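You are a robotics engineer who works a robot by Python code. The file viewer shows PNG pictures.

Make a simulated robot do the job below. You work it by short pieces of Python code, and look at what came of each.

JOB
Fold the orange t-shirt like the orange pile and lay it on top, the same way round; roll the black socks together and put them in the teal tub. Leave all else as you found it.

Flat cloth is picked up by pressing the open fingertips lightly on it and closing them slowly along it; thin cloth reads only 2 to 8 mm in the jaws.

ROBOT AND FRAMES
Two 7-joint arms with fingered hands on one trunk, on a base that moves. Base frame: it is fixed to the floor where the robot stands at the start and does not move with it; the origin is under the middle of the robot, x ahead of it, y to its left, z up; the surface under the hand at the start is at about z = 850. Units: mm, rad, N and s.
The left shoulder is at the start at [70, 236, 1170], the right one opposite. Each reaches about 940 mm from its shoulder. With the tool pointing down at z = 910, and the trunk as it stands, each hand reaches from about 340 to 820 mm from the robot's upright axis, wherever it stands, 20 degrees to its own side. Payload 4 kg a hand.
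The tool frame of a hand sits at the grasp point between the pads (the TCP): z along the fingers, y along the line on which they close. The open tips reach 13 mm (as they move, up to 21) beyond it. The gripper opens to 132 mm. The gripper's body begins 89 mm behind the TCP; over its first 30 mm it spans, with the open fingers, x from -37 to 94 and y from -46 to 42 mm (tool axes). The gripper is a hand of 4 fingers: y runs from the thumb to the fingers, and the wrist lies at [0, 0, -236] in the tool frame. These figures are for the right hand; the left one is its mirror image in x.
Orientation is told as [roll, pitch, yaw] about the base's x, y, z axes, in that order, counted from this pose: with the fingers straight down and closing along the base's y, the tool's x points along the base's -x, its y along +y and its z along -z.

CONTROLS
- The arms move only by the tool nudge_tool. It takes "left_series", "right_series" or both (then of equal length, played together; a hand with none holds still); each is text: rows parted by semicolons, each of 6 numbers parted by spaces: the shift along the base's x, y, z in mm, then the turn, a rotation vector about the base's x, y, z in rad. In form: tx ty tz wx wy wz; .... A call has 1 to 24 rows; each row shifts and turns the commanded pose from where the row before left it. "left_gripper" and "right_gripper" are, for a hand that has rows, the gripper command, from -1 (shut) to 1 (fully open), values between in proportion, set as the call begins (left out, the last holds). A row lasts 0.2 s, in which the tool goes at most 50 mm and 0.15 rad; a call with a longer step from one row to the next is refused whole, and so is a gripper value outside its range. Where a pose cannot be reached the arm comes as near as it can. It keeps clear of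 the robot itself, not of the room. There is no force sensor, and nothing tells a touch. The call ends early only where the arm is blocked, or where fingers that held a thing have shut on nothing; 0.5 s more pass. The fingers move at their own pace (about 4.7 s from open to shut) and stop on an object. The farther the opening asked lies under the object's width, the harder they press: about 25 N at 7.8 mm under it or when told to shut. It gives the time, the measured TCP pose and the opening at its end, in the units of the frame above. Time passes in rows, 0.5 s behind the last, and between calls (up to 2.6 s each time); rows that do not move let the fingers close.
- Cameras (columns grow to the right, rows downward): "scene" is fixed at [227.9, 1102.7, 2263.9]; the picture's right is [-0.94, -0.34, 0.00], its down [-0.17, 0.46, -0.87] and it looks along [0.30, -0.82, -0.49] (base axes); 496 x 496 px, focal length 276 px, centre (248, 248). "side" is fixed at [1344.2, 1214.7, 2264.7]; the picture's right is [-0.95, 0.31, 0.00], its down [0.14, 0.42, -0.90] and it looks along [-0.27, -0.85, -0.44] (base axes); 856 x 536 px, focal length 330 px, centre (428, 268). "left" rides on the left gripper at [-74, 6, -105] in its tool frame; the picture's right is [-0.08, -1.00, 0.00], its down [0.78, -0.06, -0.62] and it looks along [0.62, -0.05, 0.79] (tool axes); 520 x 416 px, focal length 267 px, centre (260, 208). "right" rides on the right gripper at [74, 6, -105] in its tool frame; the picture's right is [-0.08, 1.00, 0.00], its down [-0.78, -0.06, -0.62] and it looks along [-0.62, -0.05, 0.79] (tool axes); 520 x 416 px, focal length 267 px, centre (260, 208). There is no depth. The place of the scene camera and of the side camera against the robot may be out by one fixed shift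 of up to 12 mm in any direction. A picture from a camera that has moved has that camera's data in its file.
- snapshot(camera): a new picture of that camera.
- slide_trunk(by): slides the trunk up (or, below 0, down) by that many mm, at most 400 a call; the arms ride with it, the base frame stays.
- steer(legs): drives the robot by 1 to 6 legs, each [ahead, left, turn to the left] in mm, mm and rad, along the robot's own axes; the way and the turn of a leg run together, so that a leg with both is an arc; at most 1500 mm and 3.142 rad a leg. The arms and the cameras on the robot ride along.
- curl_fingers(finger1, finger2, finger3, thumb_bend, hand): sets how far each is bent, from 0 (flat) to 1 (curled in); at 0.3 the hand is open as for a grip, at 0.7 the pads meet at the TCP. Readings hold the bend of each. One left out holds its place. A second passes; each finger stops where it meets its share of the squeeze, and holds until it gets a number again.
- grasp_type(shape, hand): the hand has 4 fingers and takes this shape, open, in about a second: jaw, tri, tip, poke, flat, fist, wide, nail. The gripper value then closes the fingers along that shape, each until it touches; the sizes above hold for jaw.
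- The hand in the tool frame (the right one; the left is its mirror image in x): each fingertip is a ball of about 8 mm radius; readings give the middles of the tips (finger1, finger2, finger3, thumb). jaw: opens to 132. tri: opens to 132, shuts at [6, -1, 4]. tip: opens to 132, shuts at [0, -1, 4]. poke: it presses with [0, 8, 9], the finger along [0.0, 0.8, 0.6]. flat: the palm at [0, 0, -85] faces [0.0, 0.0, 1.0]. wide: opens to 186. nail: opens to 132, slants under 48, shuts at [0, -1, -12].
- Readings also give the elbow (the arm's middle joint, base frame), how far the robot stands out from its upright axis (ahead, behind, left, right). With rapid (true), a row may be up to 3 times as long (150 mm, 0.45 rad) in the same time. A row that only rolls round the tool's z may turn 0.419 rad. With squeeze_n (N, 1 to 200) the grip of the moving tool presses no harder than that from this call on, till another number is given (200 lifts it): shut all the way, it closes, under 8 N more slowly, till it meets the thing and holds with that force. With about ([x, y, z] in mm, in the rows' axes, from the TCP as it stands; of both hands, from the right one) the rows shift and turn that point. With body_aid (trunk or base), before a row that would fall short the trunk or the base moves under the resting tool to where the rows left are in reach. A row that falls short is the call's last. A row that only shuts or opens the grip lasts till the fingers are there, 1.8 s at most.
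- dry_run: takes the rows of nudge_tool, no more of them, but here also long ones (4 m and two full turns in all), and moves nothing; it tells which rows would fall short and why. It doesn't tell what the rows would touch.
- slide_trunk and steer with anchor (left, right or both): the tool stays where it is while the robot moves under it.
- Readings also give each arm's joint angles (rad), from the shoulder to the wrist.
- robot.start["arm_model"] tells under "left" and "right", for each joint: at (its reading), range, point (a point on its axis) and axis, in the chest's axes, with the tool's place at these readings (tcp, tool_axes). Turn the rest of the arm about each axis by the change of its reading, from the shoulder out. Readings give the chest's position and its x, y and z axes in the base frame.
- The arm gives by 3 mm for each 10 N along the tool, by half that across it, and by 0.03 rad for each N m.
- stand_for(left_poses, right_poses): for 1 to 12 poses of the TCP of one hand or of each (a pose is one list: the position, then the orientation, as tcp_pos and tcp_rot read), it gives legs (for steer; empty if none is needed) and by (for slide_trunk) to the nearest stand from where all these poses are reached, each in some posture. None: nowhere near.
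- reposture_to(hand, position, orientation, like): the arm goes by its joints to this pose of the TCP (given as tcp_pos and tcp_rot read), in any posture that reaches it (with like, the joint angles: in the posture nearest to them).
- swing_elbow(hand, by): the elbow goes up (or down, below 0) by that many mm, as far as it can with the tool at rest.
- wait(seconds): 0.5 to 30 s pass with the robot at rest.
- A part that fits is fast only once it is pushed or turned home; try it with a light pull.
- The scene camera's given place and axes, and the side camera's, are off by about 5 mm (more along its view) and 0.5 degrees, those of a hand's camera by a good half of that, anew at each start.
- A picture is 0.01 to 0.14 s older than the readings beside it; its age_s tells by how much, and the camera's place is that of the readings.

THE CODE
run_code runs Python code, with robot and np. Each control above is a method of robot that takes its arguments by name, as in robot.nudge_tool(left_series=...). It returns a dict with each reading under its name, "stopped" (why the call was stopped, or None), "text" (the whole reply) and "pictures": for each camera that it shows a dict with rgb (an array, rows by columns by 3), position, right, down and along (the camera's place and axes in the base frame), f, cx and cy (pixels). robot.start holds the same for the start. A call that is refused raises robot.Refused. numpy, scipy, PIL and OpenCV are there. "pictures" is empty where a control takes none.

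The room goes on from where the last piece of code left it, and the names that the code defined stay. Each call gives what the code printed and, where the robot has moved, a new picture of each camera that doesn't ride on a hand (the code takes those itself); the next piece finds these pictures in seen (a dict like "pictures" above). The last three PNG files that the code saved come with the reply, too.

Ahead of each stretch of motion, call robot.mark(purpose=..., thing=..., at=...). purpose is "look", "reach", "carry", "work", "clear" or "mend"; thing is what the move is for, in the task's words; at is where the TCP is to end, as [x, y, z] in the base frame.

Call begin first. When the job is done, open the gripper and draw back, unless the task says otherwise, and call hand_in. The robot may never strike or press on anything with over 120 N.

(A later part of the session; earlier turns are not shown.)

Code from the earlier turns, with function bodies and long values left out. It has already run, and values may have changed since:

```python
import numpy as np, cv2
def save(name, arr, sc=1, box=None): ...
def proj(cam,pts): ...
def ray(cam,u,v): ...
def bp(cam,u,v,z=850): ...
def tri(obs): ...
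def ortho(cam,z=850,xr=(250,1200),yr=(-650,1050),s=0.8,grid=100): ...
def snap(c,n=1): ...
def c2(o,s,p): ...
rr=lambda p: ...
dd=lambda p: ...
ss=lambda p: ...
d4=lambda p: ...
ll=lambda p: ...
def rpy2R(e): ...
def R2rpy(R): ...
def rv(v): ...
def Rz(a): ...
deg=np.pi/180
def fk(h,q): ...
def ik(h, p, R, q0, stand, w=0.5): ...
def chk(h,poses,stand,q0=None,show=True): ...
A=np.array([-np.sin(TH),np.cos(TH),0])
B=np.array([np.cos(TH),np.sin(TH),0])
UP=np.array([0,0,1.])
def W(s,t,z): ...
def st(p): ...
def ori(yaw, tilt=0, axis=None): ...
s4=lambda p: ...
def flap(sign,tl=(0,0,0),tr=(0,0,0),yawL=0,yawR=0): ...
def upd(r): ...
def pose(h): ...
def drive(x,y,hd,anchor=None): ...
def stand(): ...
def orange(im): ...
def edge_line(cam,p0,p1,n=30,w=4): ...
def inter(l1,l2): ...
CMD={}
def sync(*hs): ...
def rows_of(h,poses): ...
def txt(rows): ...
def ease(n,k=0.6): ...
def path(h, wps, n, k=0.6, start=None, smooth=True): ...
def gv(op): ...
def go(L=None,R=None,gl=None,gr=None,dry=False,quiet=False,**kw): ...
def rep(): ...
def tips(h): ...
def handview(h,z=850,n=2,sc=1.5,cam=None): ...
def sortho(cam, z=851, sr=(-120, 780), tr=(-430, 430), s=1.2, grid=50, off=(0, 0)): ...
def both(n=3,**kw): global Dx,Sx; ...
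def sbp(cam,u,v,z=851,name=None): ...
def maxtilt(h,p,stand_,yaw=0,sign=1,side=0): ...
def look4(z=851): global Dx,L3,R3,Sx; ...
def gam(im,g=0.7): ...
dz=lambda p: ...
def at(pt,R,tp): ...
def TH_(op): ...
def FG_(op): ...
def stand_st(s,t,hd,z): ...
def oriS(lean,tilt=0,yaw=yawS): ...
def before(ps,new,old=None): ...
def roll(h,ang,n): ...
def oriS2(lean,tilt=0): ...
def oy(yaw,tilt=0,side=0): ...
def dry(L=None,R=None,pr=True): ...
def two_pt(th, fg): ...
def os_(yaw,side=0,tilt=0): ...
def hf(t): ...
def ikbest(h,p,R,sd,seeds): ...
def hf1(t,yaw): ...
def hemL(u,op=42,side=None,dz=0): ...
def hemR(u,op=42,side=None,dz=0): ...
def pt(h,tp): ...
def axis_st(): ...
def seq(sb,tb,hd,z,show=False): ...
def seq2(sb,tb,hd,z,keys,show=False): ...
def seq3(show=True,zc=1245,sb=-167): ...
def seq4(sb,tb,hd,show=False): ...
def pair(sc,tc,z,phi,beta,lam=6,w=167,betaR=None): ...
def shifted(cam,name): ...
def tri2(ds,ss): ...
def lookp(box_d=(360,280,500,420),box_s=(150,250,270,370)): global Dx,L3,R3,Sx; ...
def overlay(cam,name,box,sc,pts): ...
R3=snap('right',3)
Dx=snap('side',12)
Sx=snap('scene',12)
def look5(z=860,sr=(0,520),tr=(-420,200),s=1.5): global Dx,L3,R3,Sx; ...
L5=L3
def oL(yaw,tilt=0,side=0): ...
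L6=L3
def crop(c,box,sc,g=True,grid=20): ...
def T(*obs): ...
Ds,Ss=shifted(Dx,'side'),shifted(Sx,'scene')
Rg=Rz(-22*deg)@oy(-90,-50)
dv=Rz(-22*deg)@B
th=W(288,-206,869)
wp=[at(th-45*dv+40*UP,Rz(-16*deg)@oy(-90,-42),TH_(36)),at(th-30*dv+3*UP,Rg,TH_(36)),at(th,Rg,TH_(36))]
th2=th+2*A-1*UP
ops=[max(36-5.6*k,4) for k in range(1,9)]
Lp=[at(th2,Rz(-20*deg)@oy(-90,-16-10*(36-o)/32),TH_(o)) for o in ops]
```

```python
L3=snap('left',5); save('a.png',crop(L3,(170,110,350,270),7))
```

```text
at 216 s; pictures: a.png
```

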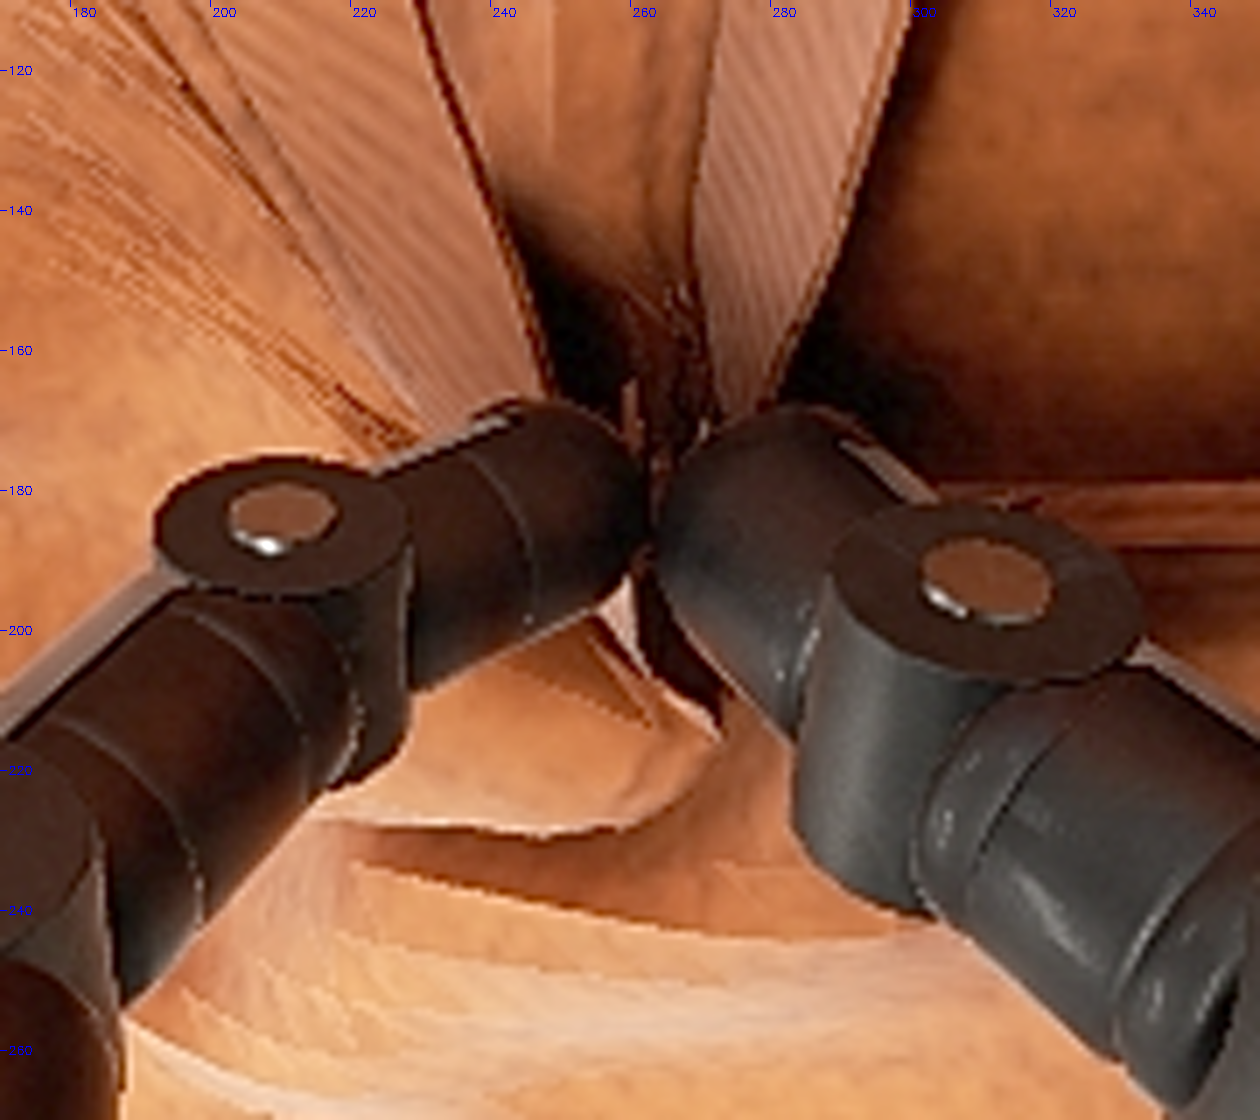

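```python
Rg=Rz(-25*deg)@oy(-90,-45); dv=Rz(-25*deg)@B
wp=[at(th2+24*UP-6*dv,Rz(-21*deg)@oy(-90,-30),TH_(10)),at(W(288,-238,897),Rz(-24*deg)@oy(-90,-40),TH_(28)),at(W(282,-254,884),Rg,TH_(40))]
Lp=path('left',wp,8,k=0.6)
if dry(Lp,None):
    go(Lp,None,40); print([np.r_[st(p),p[2]] for p in tips('left')]); look5(z=875); L7=L3
```

```text
['every row is in reach']
left [506.  302.2 907.7] st [ 273.9 -237.1] err [ 0.6 -0.5  0. ] rot err 0.005 open 40.0 bend [0.0, 0.58, 0.01, 0.58] tips [[-22.6, 102.6, -12.0], [0.4, 28.1, 4.7], [22.5, 102.5, -11.4], [0.6, -29.7, 3.7]] q [1.602, 0.723, -1.998, 2.18, -0.611, -0.815, 2.234]
right [474.7 191.8 885.7] st [ 165.4 -274.5] err [-0.5 -0.8  0.2] rot err 0.004 open 7.5 bend [0.27, 0.66, 0.27, 0.69] tips [[23.7, 78.0, 3.2], [-0.3, 14.1, 7.0], [-22.5, 77.1, 4.7], [-0.2, -7.7, 0.6]] q [1.785, 0.351, -2.009, 1.897, -1.045, -0.129, -0.07]
t 218.5 chest z 1243.8
[array([ 226.3, -189. ,  989. ]), array([ 264.4, -216. ,  924.4]), array([ 267.1, -169.6,  988.6]), array([ 282.2, -253.4,  884. ])]
at 219 s; pictures: scene, side, a.png, b.png
```

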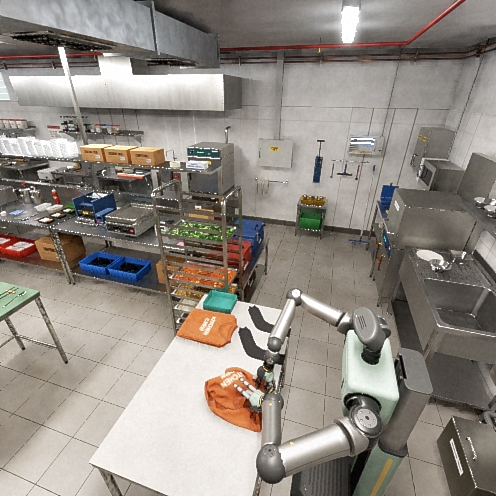

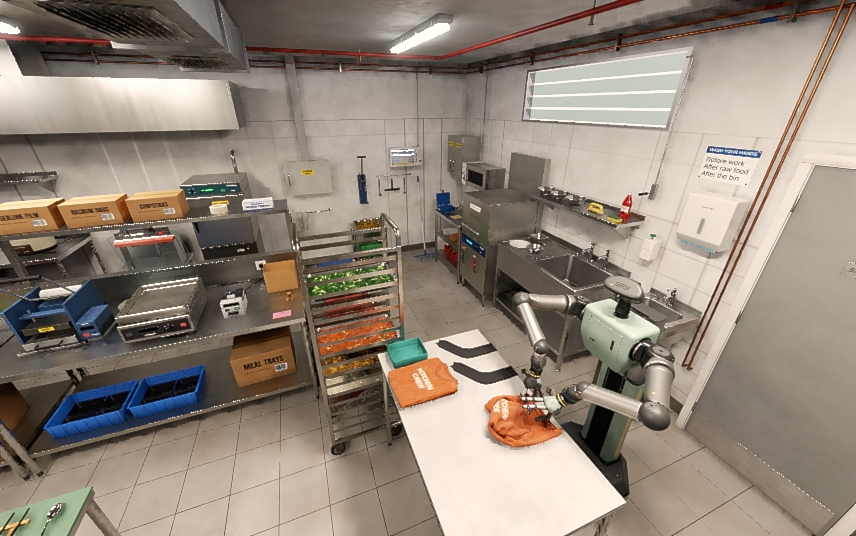

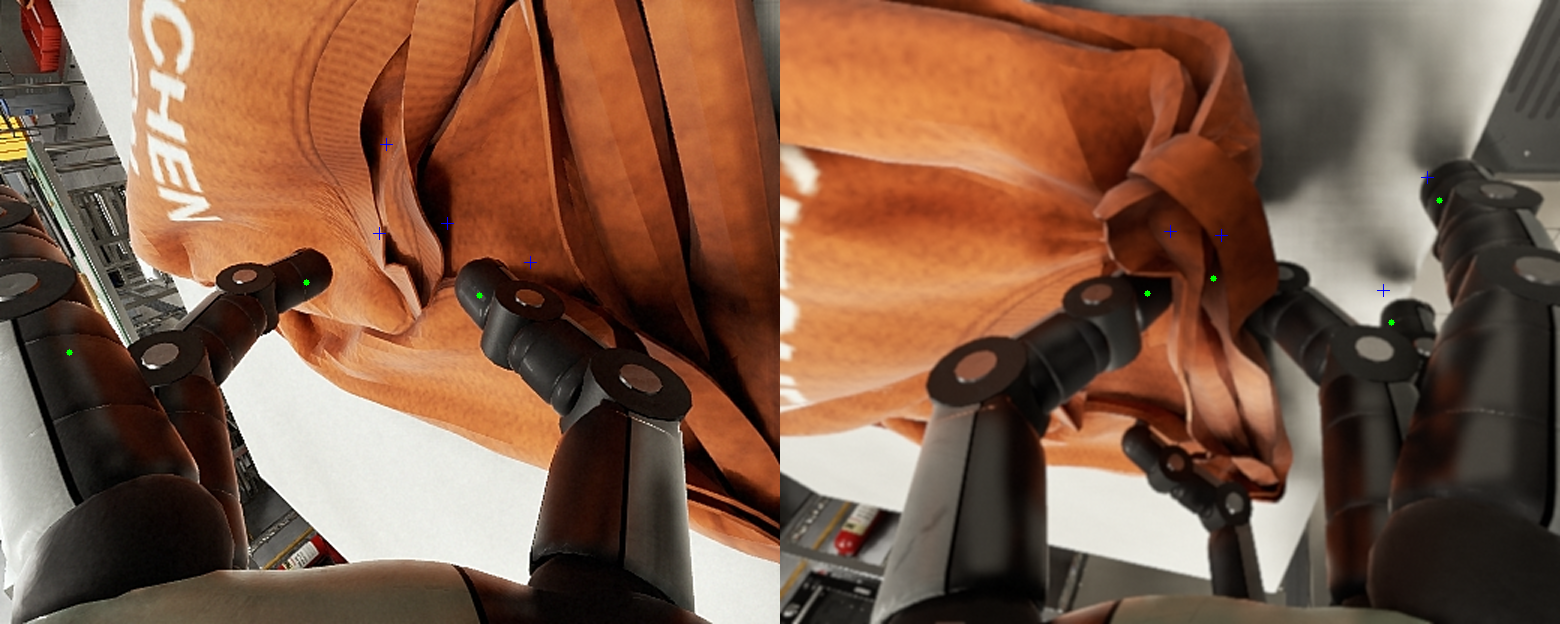

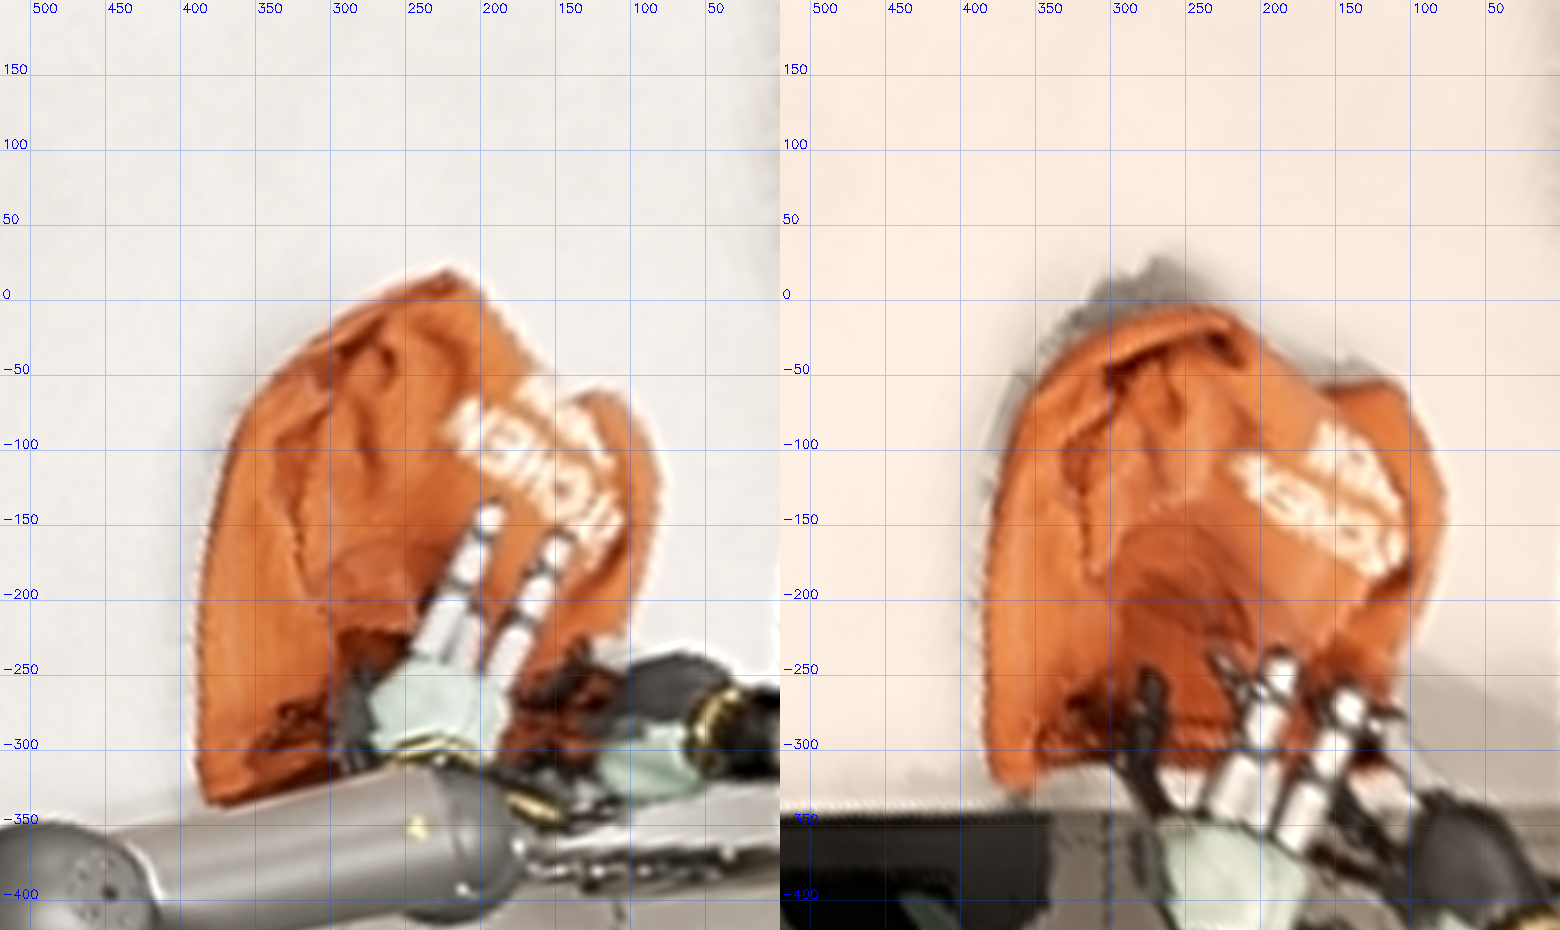

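```python
Rg2=Rz(-25*deg)@oy(-90,-48)
wp=[at(W(274,-240,865),Rg,TH_(40)),at(W(266,-218,863),Rg2,TH_(40)),at(W(264,-200,865),Rg2,TH_(40)),at(W(270,-194,880),Rg2,TH_(40)),at(W(283,-190,887),Rg2,TH_(40))]
Lp=path('left',wp,10,k=0.4)
if dry(Lp,None):
    go(Lp,None); print([np.r_[st(p),p[2]] for p in tips('left')]); look5(z=875)
```

```text
['every row is in reach']
left [568.5 306.2 911.6] st [ 274.4 -174.5] err [ 0.4 -1.5  0. ] rot err 0.004 open 40.0 bend [0.0, 0.58, 0.01, 0.58] tips [[-22.6, 102.6, -12.0], [0.4, 28.1, 4.7], [22.5, 102.5, -11.4], [0.6, -29.7, 3.7]] q [1.599, 0.703, -2.0, 2.011, -0.476, -0.71, 2.091]
right [474.7 191.8 885.8] st [ 165.4 -274.5] err [-0.5 -0.8  0.3] rot err 0.004 open 7.5 bend [0.27, 0.66, 0.27, 0.69] tips [[23.7, 78.0, 3.2], [-0.3, 14.1, 7.0], [-22.5, 77.1, 4.7], [-0.2, -7.7, 0.6]] q [1.785, 0.351, -2.009, 1.895, -1.045, -0.131, -0.07]
t 221.1 chest z 1245.0
[array([ 228.3, -129.9,  995.7]), array([ 265.2, -154.1,  929.3]), array([ 269. , -110.4,  995.4]), array([ 282.2, -189.7,  887.1])]
at 221 s; pictures: scene, side, a.png, b.png
```

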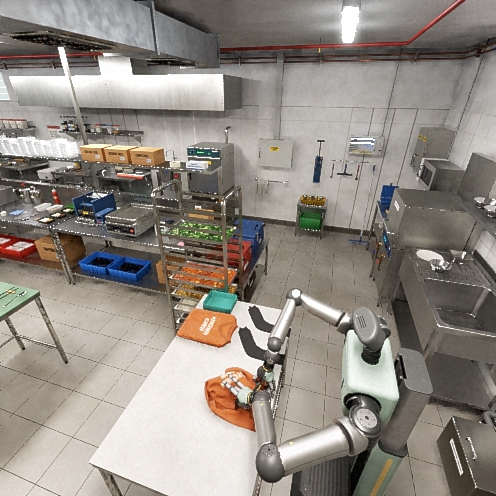

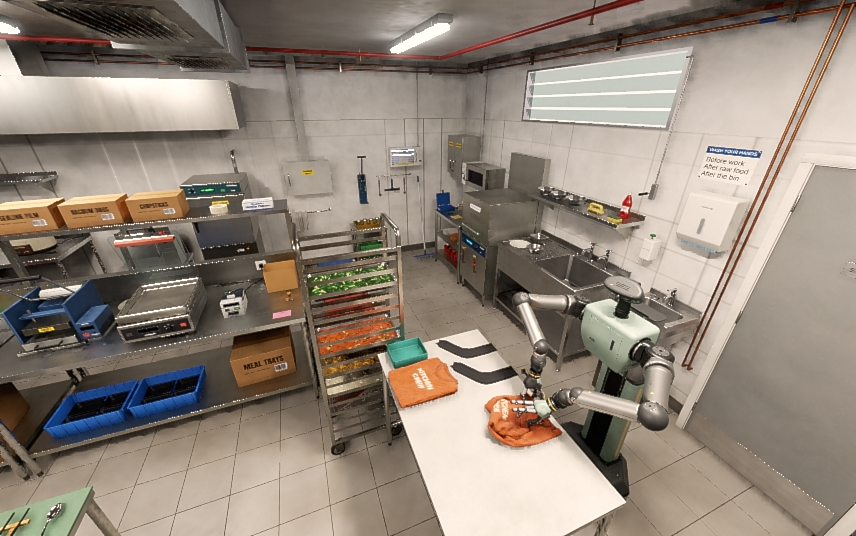

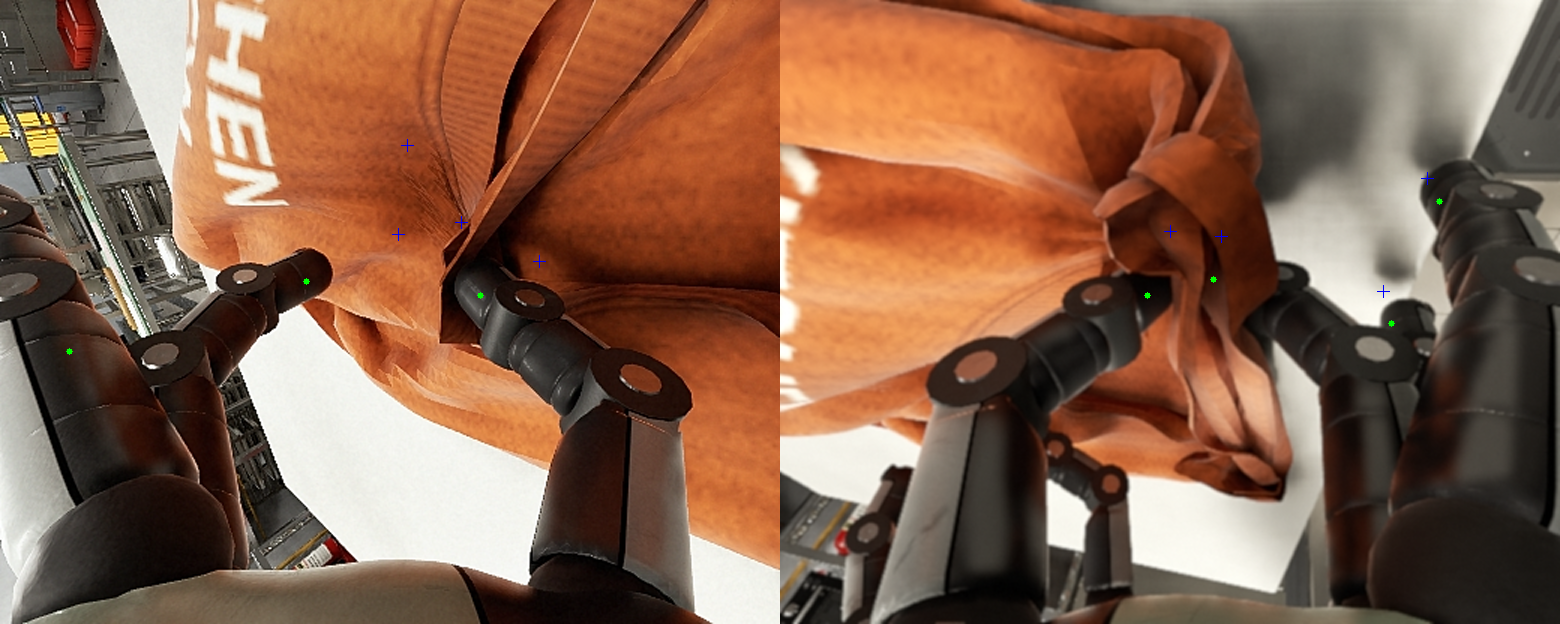

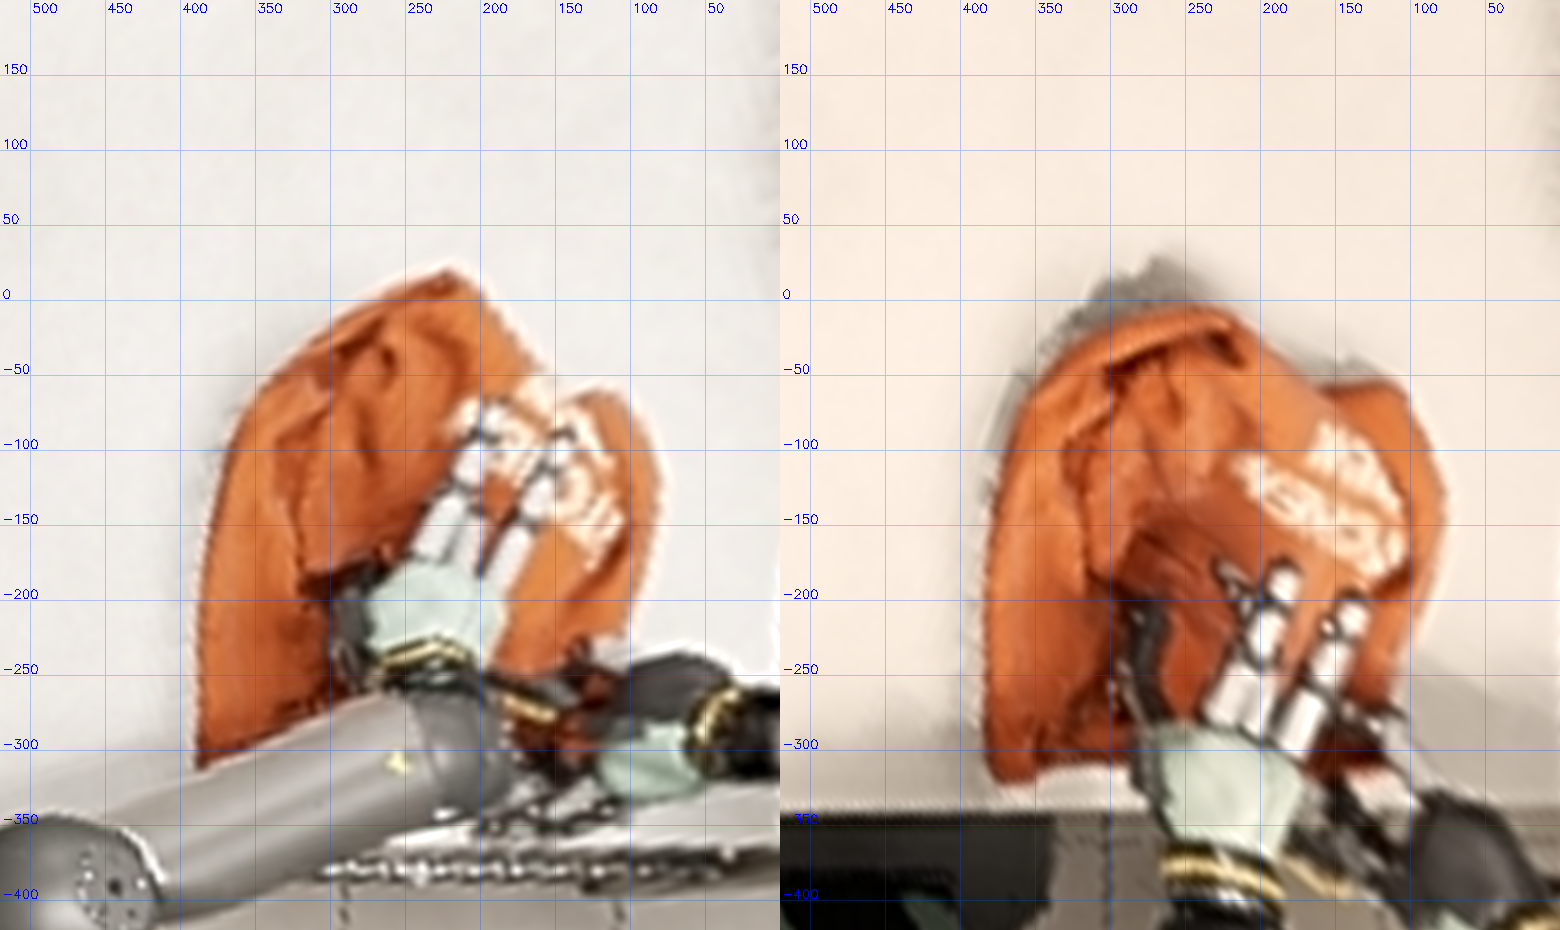

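```python
th3=W(283,-190,887); zt=Rg2[:,2]
ops=[max(40-5.6*k,2) for k in range(1,10)]
Lp=[at(th3+zt*7*min(1,k/5),Rg2,TH_(o)) for k,o in enumerate(ops,1)]
go(Lp,None,0,squeeze_n=15); print([np.r_[st(p),p[2]] for p in tips('left')]); 
L3=snap('left',4); save('a.png',crop(L3,(140,80,380,290),5))
```

```text
left [561.4 309.4 892.6] st [ 278.  -181.4] err [ 0.3 -1.1 -0.2] rot err 0.004 open 0.0 bend [0.06, 0.7, 0.06, 0.7] tips [[-22.6, 99.0, -9.1], [-0.4, 7.0, 6.3], [23.0, 98.4, -7.4], [-0.7, -10.5, 5.6]] q [1.574, 0.707, -2.042, 2.011, -0.401, -0.733, 2.044]
right [474.7 191.7 885.8] st [ 165.3 -274.5] err [-0.5 -0.9  0.3] rot err 0.004 open 7.5 bend [0.27, 0.66, 0.27, 0.69] tips [[23.7, 78.0, 3.2], [-0.3, 14.1, 7.0], [-22.5, 77.1, 4.7], [-0.2, -7.7, 0.6]] q [1.785, 0.351, -2.009, 1.897, -1.045, -0.129, -0.07]
t 223.4 chest z 1244.5
[array([ 232. , -137. ,  972.1]), array([ 273.6, -173.1,  893.6]), array([ 273. , -116.9,  970.6]), array([ 278.6, -184.3,  881.1])]
at 223 s; pictures: scene, side, a.png
```

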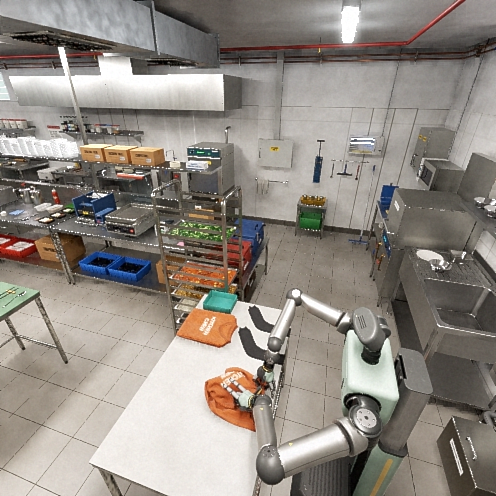

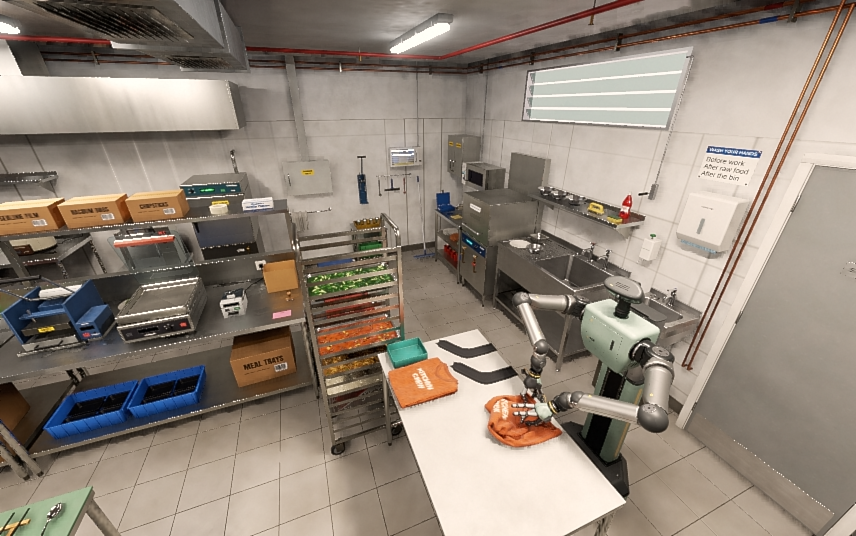

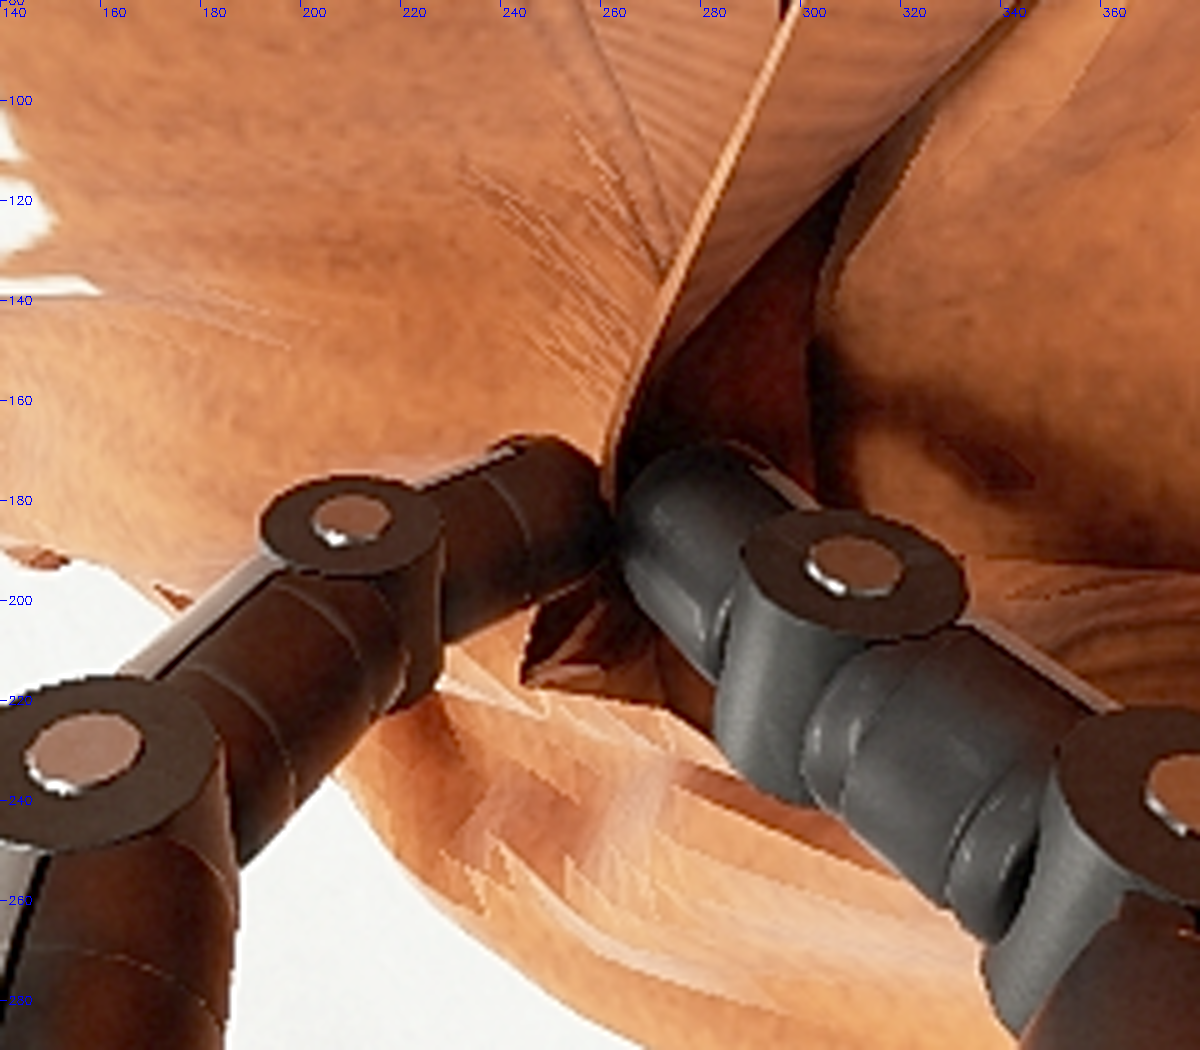

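```python
pl,Rl=CMD['left']
robot.mark(purpose='mend',thing='orange t-shirt (draw the left shoulder back to its place)',at=[float(v) for v in W(318,-300,900)])
Lp=path('left',[(pl+22*UP-22*B+10*A,Rl)],4,k=0.5)
go(Lp,None); look5(z=875)
```

```text
left [539.1 318.2 915.1] st [ 288.  -203.1] err [ 0.5 -1.1  0.3] rot err 0.003 open 0.0 bend [0.27, 0.7, 0.23, 0.7] tips [[-22.6, 77.0, 3.0], [-0.4, 7.0, 6.3], [23.4, 80.6, 3.5], [-0.7, -10.5, 5.6]] q [1.609, 0.77, -2.019, 2.117, -0.475, -0.761, 2.087]
right [474.7 191.7 885.7] st [ 165.3 -274.5] err [-0.5 -0.9  0.2] rot err 0.003 open 7.5 bend [0.27, 0.66, 0.27, 0.69] tips [[23.7, 78.0, 3.2], [-0.3, 14.1, 7.0], [-22.5, 77.1, 4.7], [-0.2, -7.7, 0.6]] q [1.785, 0.351, -2.009, 1.895, -1.045, -0.129, -0.07]
t 224.8 chest z 1244.5
at 225 s; pictures: scene, side, a.png, b.png
```

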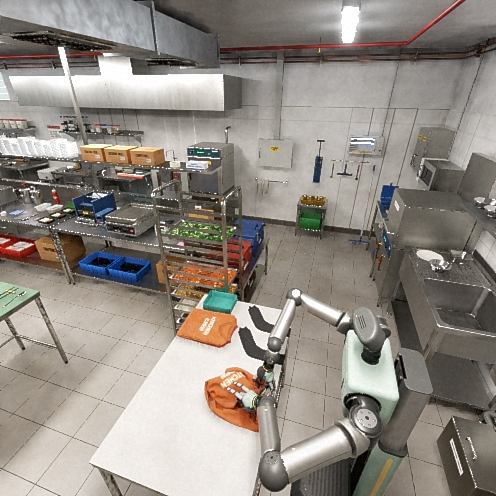

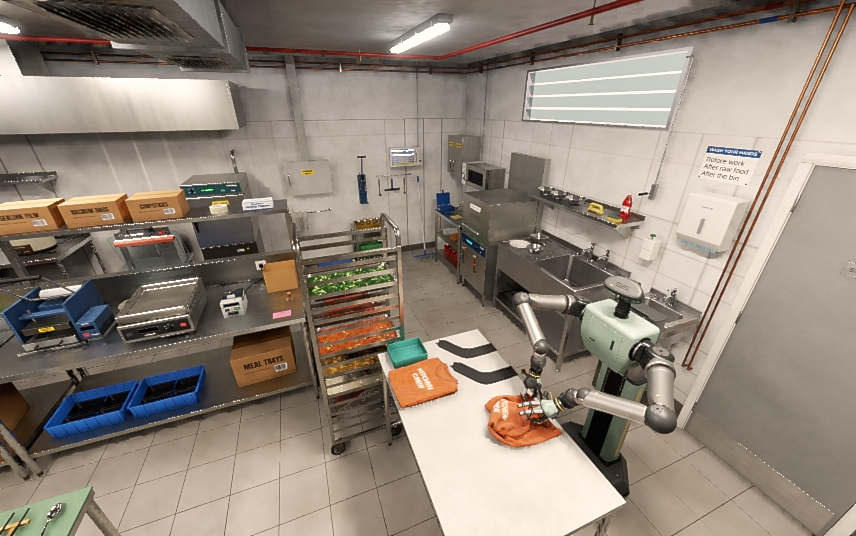

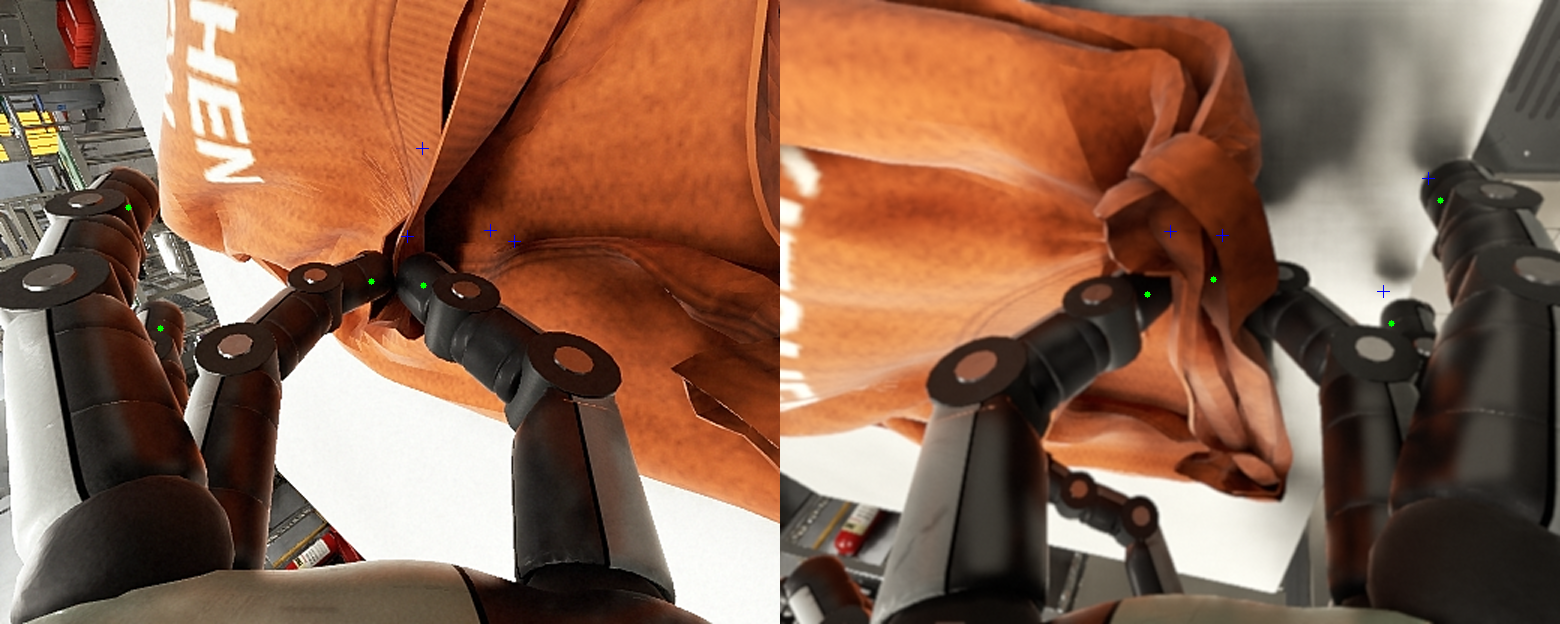

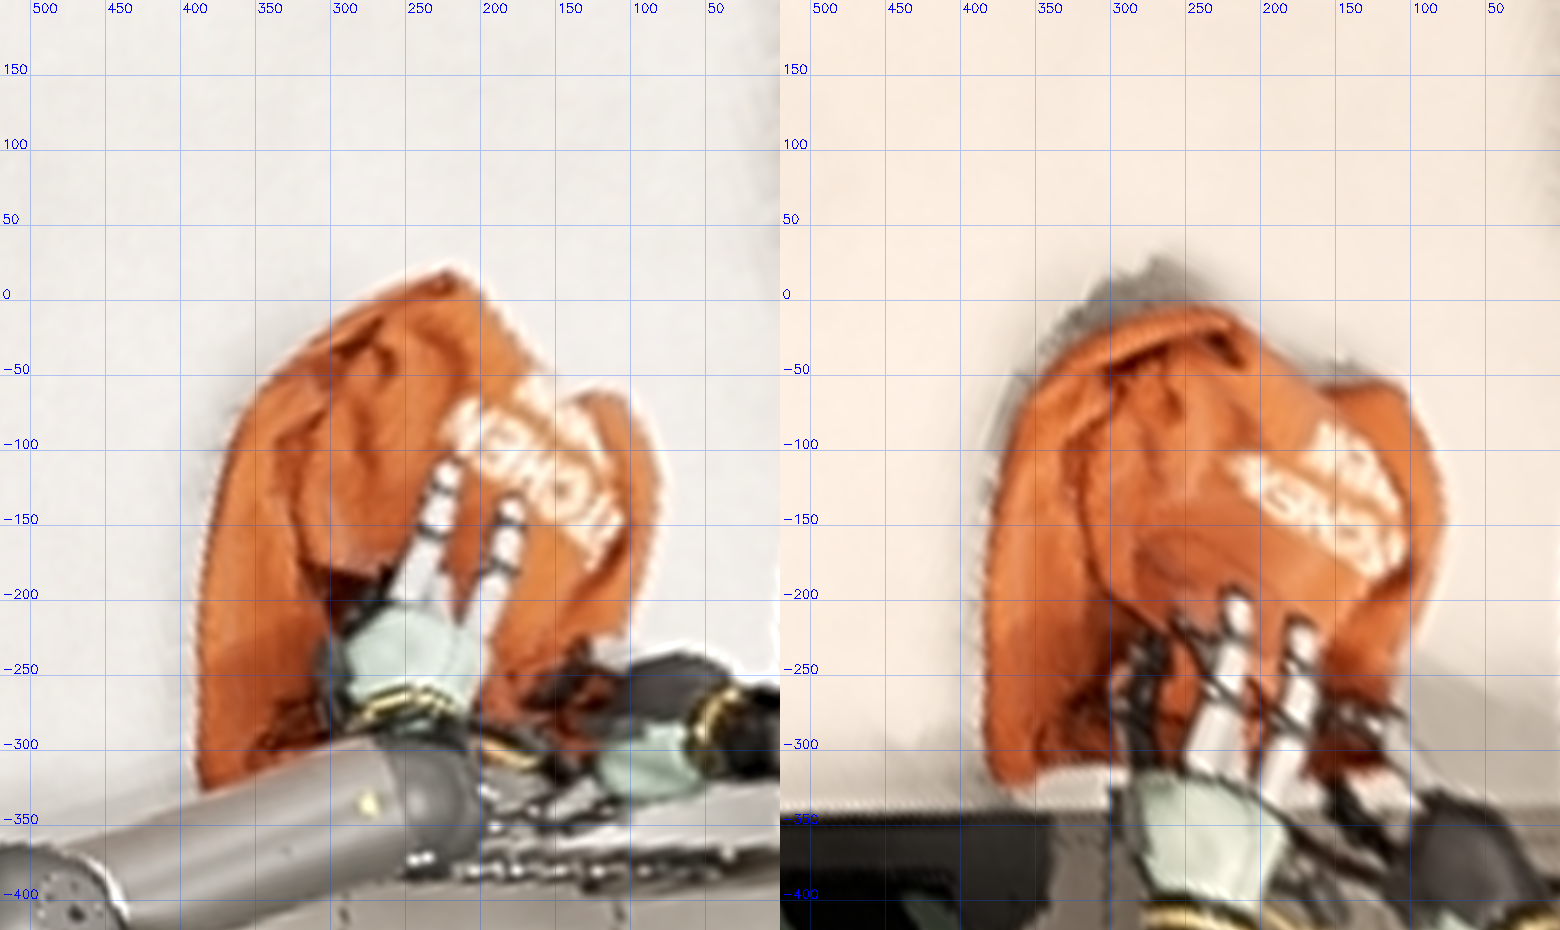

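```python
PL=(0,-1.7,6)
print(pt('left',PL))
wp=[at(W(s,t,z),Rz(az*deg)@oy(-90,-48),PL) for s,t,z,az in((303,-232,930,-22),(313,-272,935,-18),(317,-312,925,-15))]
Lp=path('left',wp,10,k=0.6)
if dry(Lp,None):
    go(Lp,None); print(pt('left',PL)); look5(z=875)
```

```text
[ 286.6 -200.1  909.8]
['every row is in reach']
left [425.8 340.2 929.8] st [ 316.3 -315. ] err [ 0.3 -1.6 -0.5] rot err 0.000 open 0.0 bend [0.27, 0.7, 0.27, 0.7] tips [[-22.6, 77.0, 3.0], [-0.4, 7.0, 6.3], [22.8, 78.4, 3.5], [-0.7, -10.5, 5.6]] q [1.656, 0.658, -2.032, 2.466, -1.124, -1.107, 2.972]
right [474.5 191.7 885.7] st [ 165.3 -274.7] err [-0.7 -0.9  0.2] rot err 0.003 open 7.5 bend [0.27, 0.66, 0.27, 0.69] tips [[23.7, 78.0, 3.2], [-0.3, 14.1, 7.0], [-22.5, 77.1, 4.7], [-0.2, -7.7, 0.6]] q [1.782, 0.349, -2.011, 1.894, -1.044, -0.131, -0.072]
t 227.9 chest z 1246.1
[ 315.4 -311.8  924.5]
at 228 s; pictures: scene, side, a.png, b.png
```

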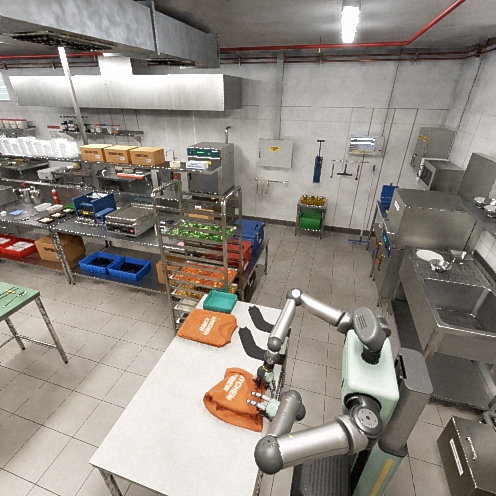

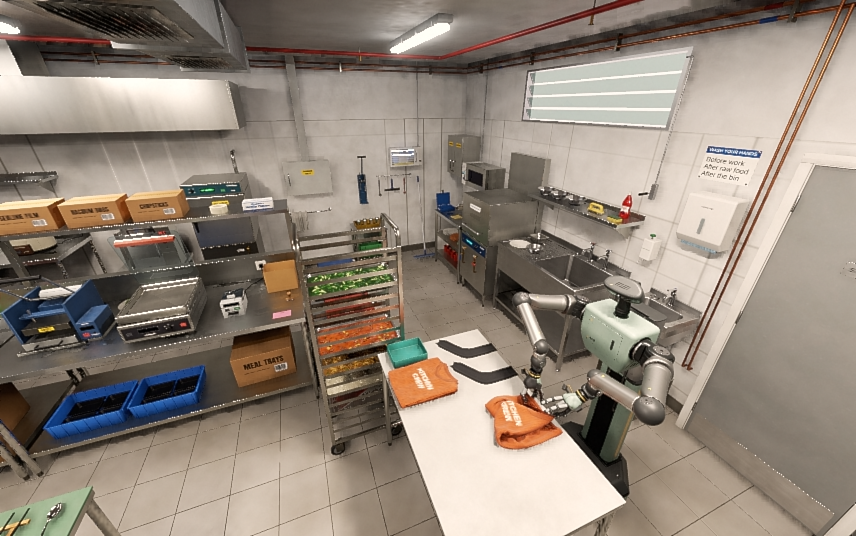

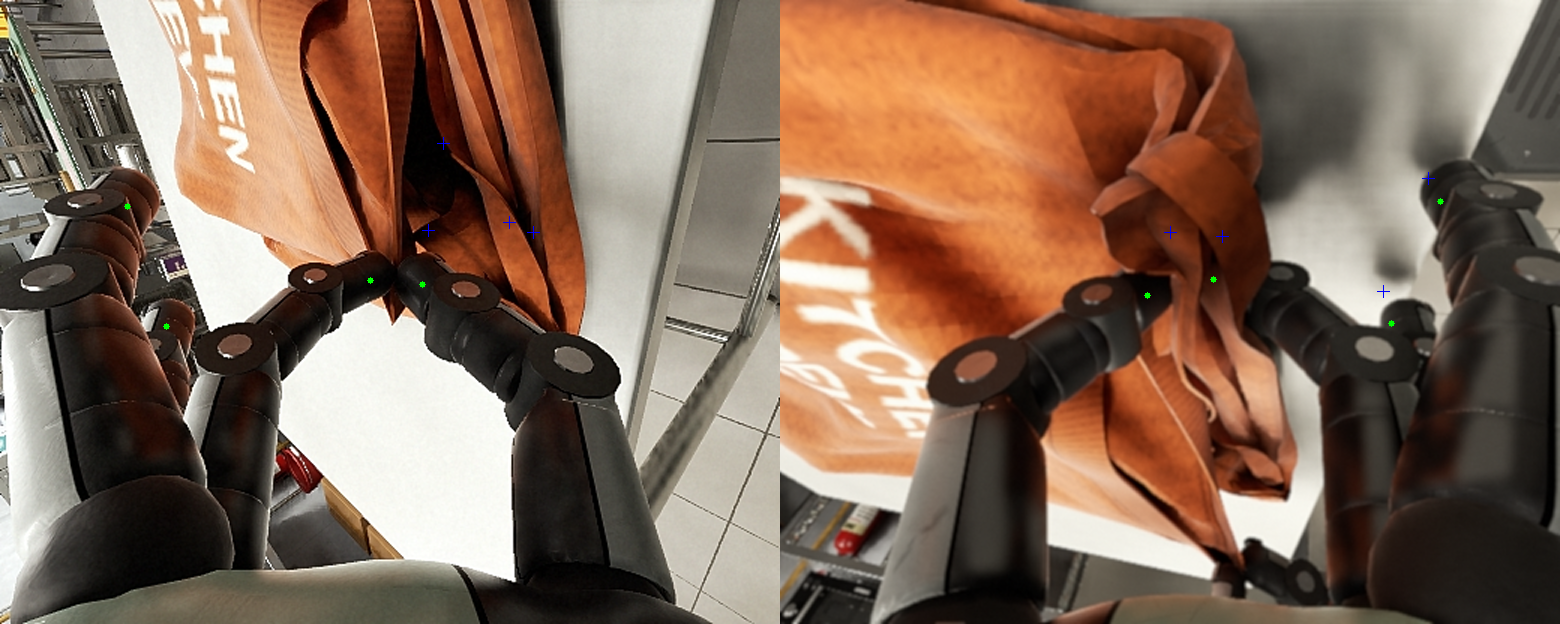

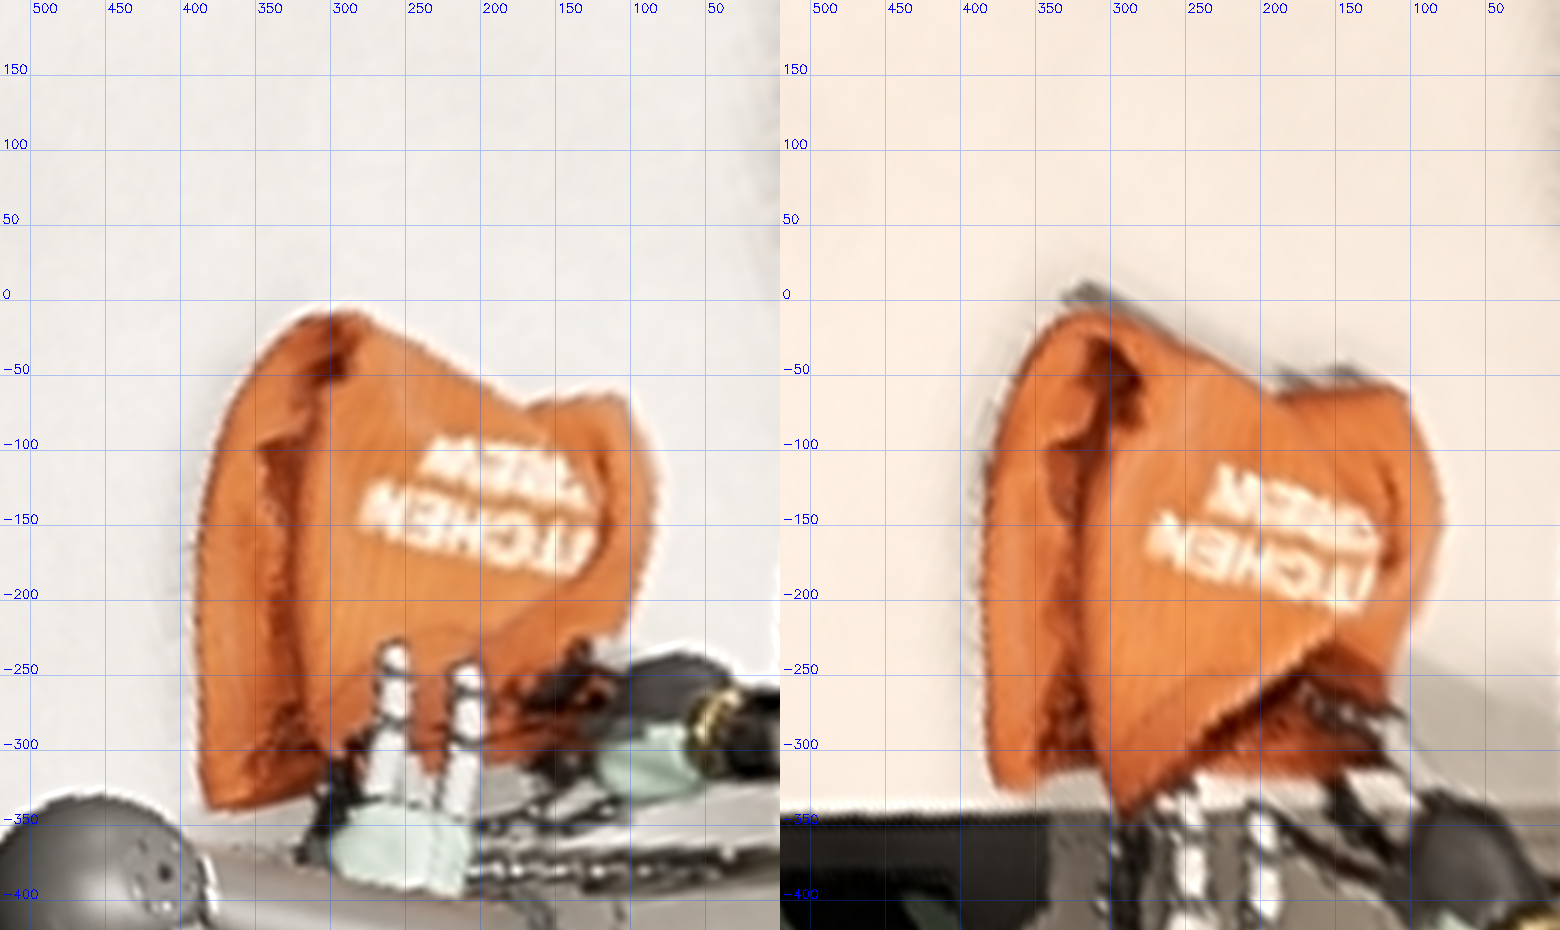

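```python
Dx=snap('side',14); Sx=snap('scene',14); L3=snap('left',4)
save('c.png',np.hstack([crop(Dx,(478,385,568,455),11,g=False),crop(Sx,(195,360,270,430),11,g=False)]))
im=L3['rgb'].astype(float)/255; c=dict(L3); c['rgb']=(np.clip(im**0.6,0,1)*255).astype(np.uint8)
save('a.png',crop(c,(140,0,420,240),4.5,g=False))
```

```text
at 232 s; pictures: c.png, a.png
```

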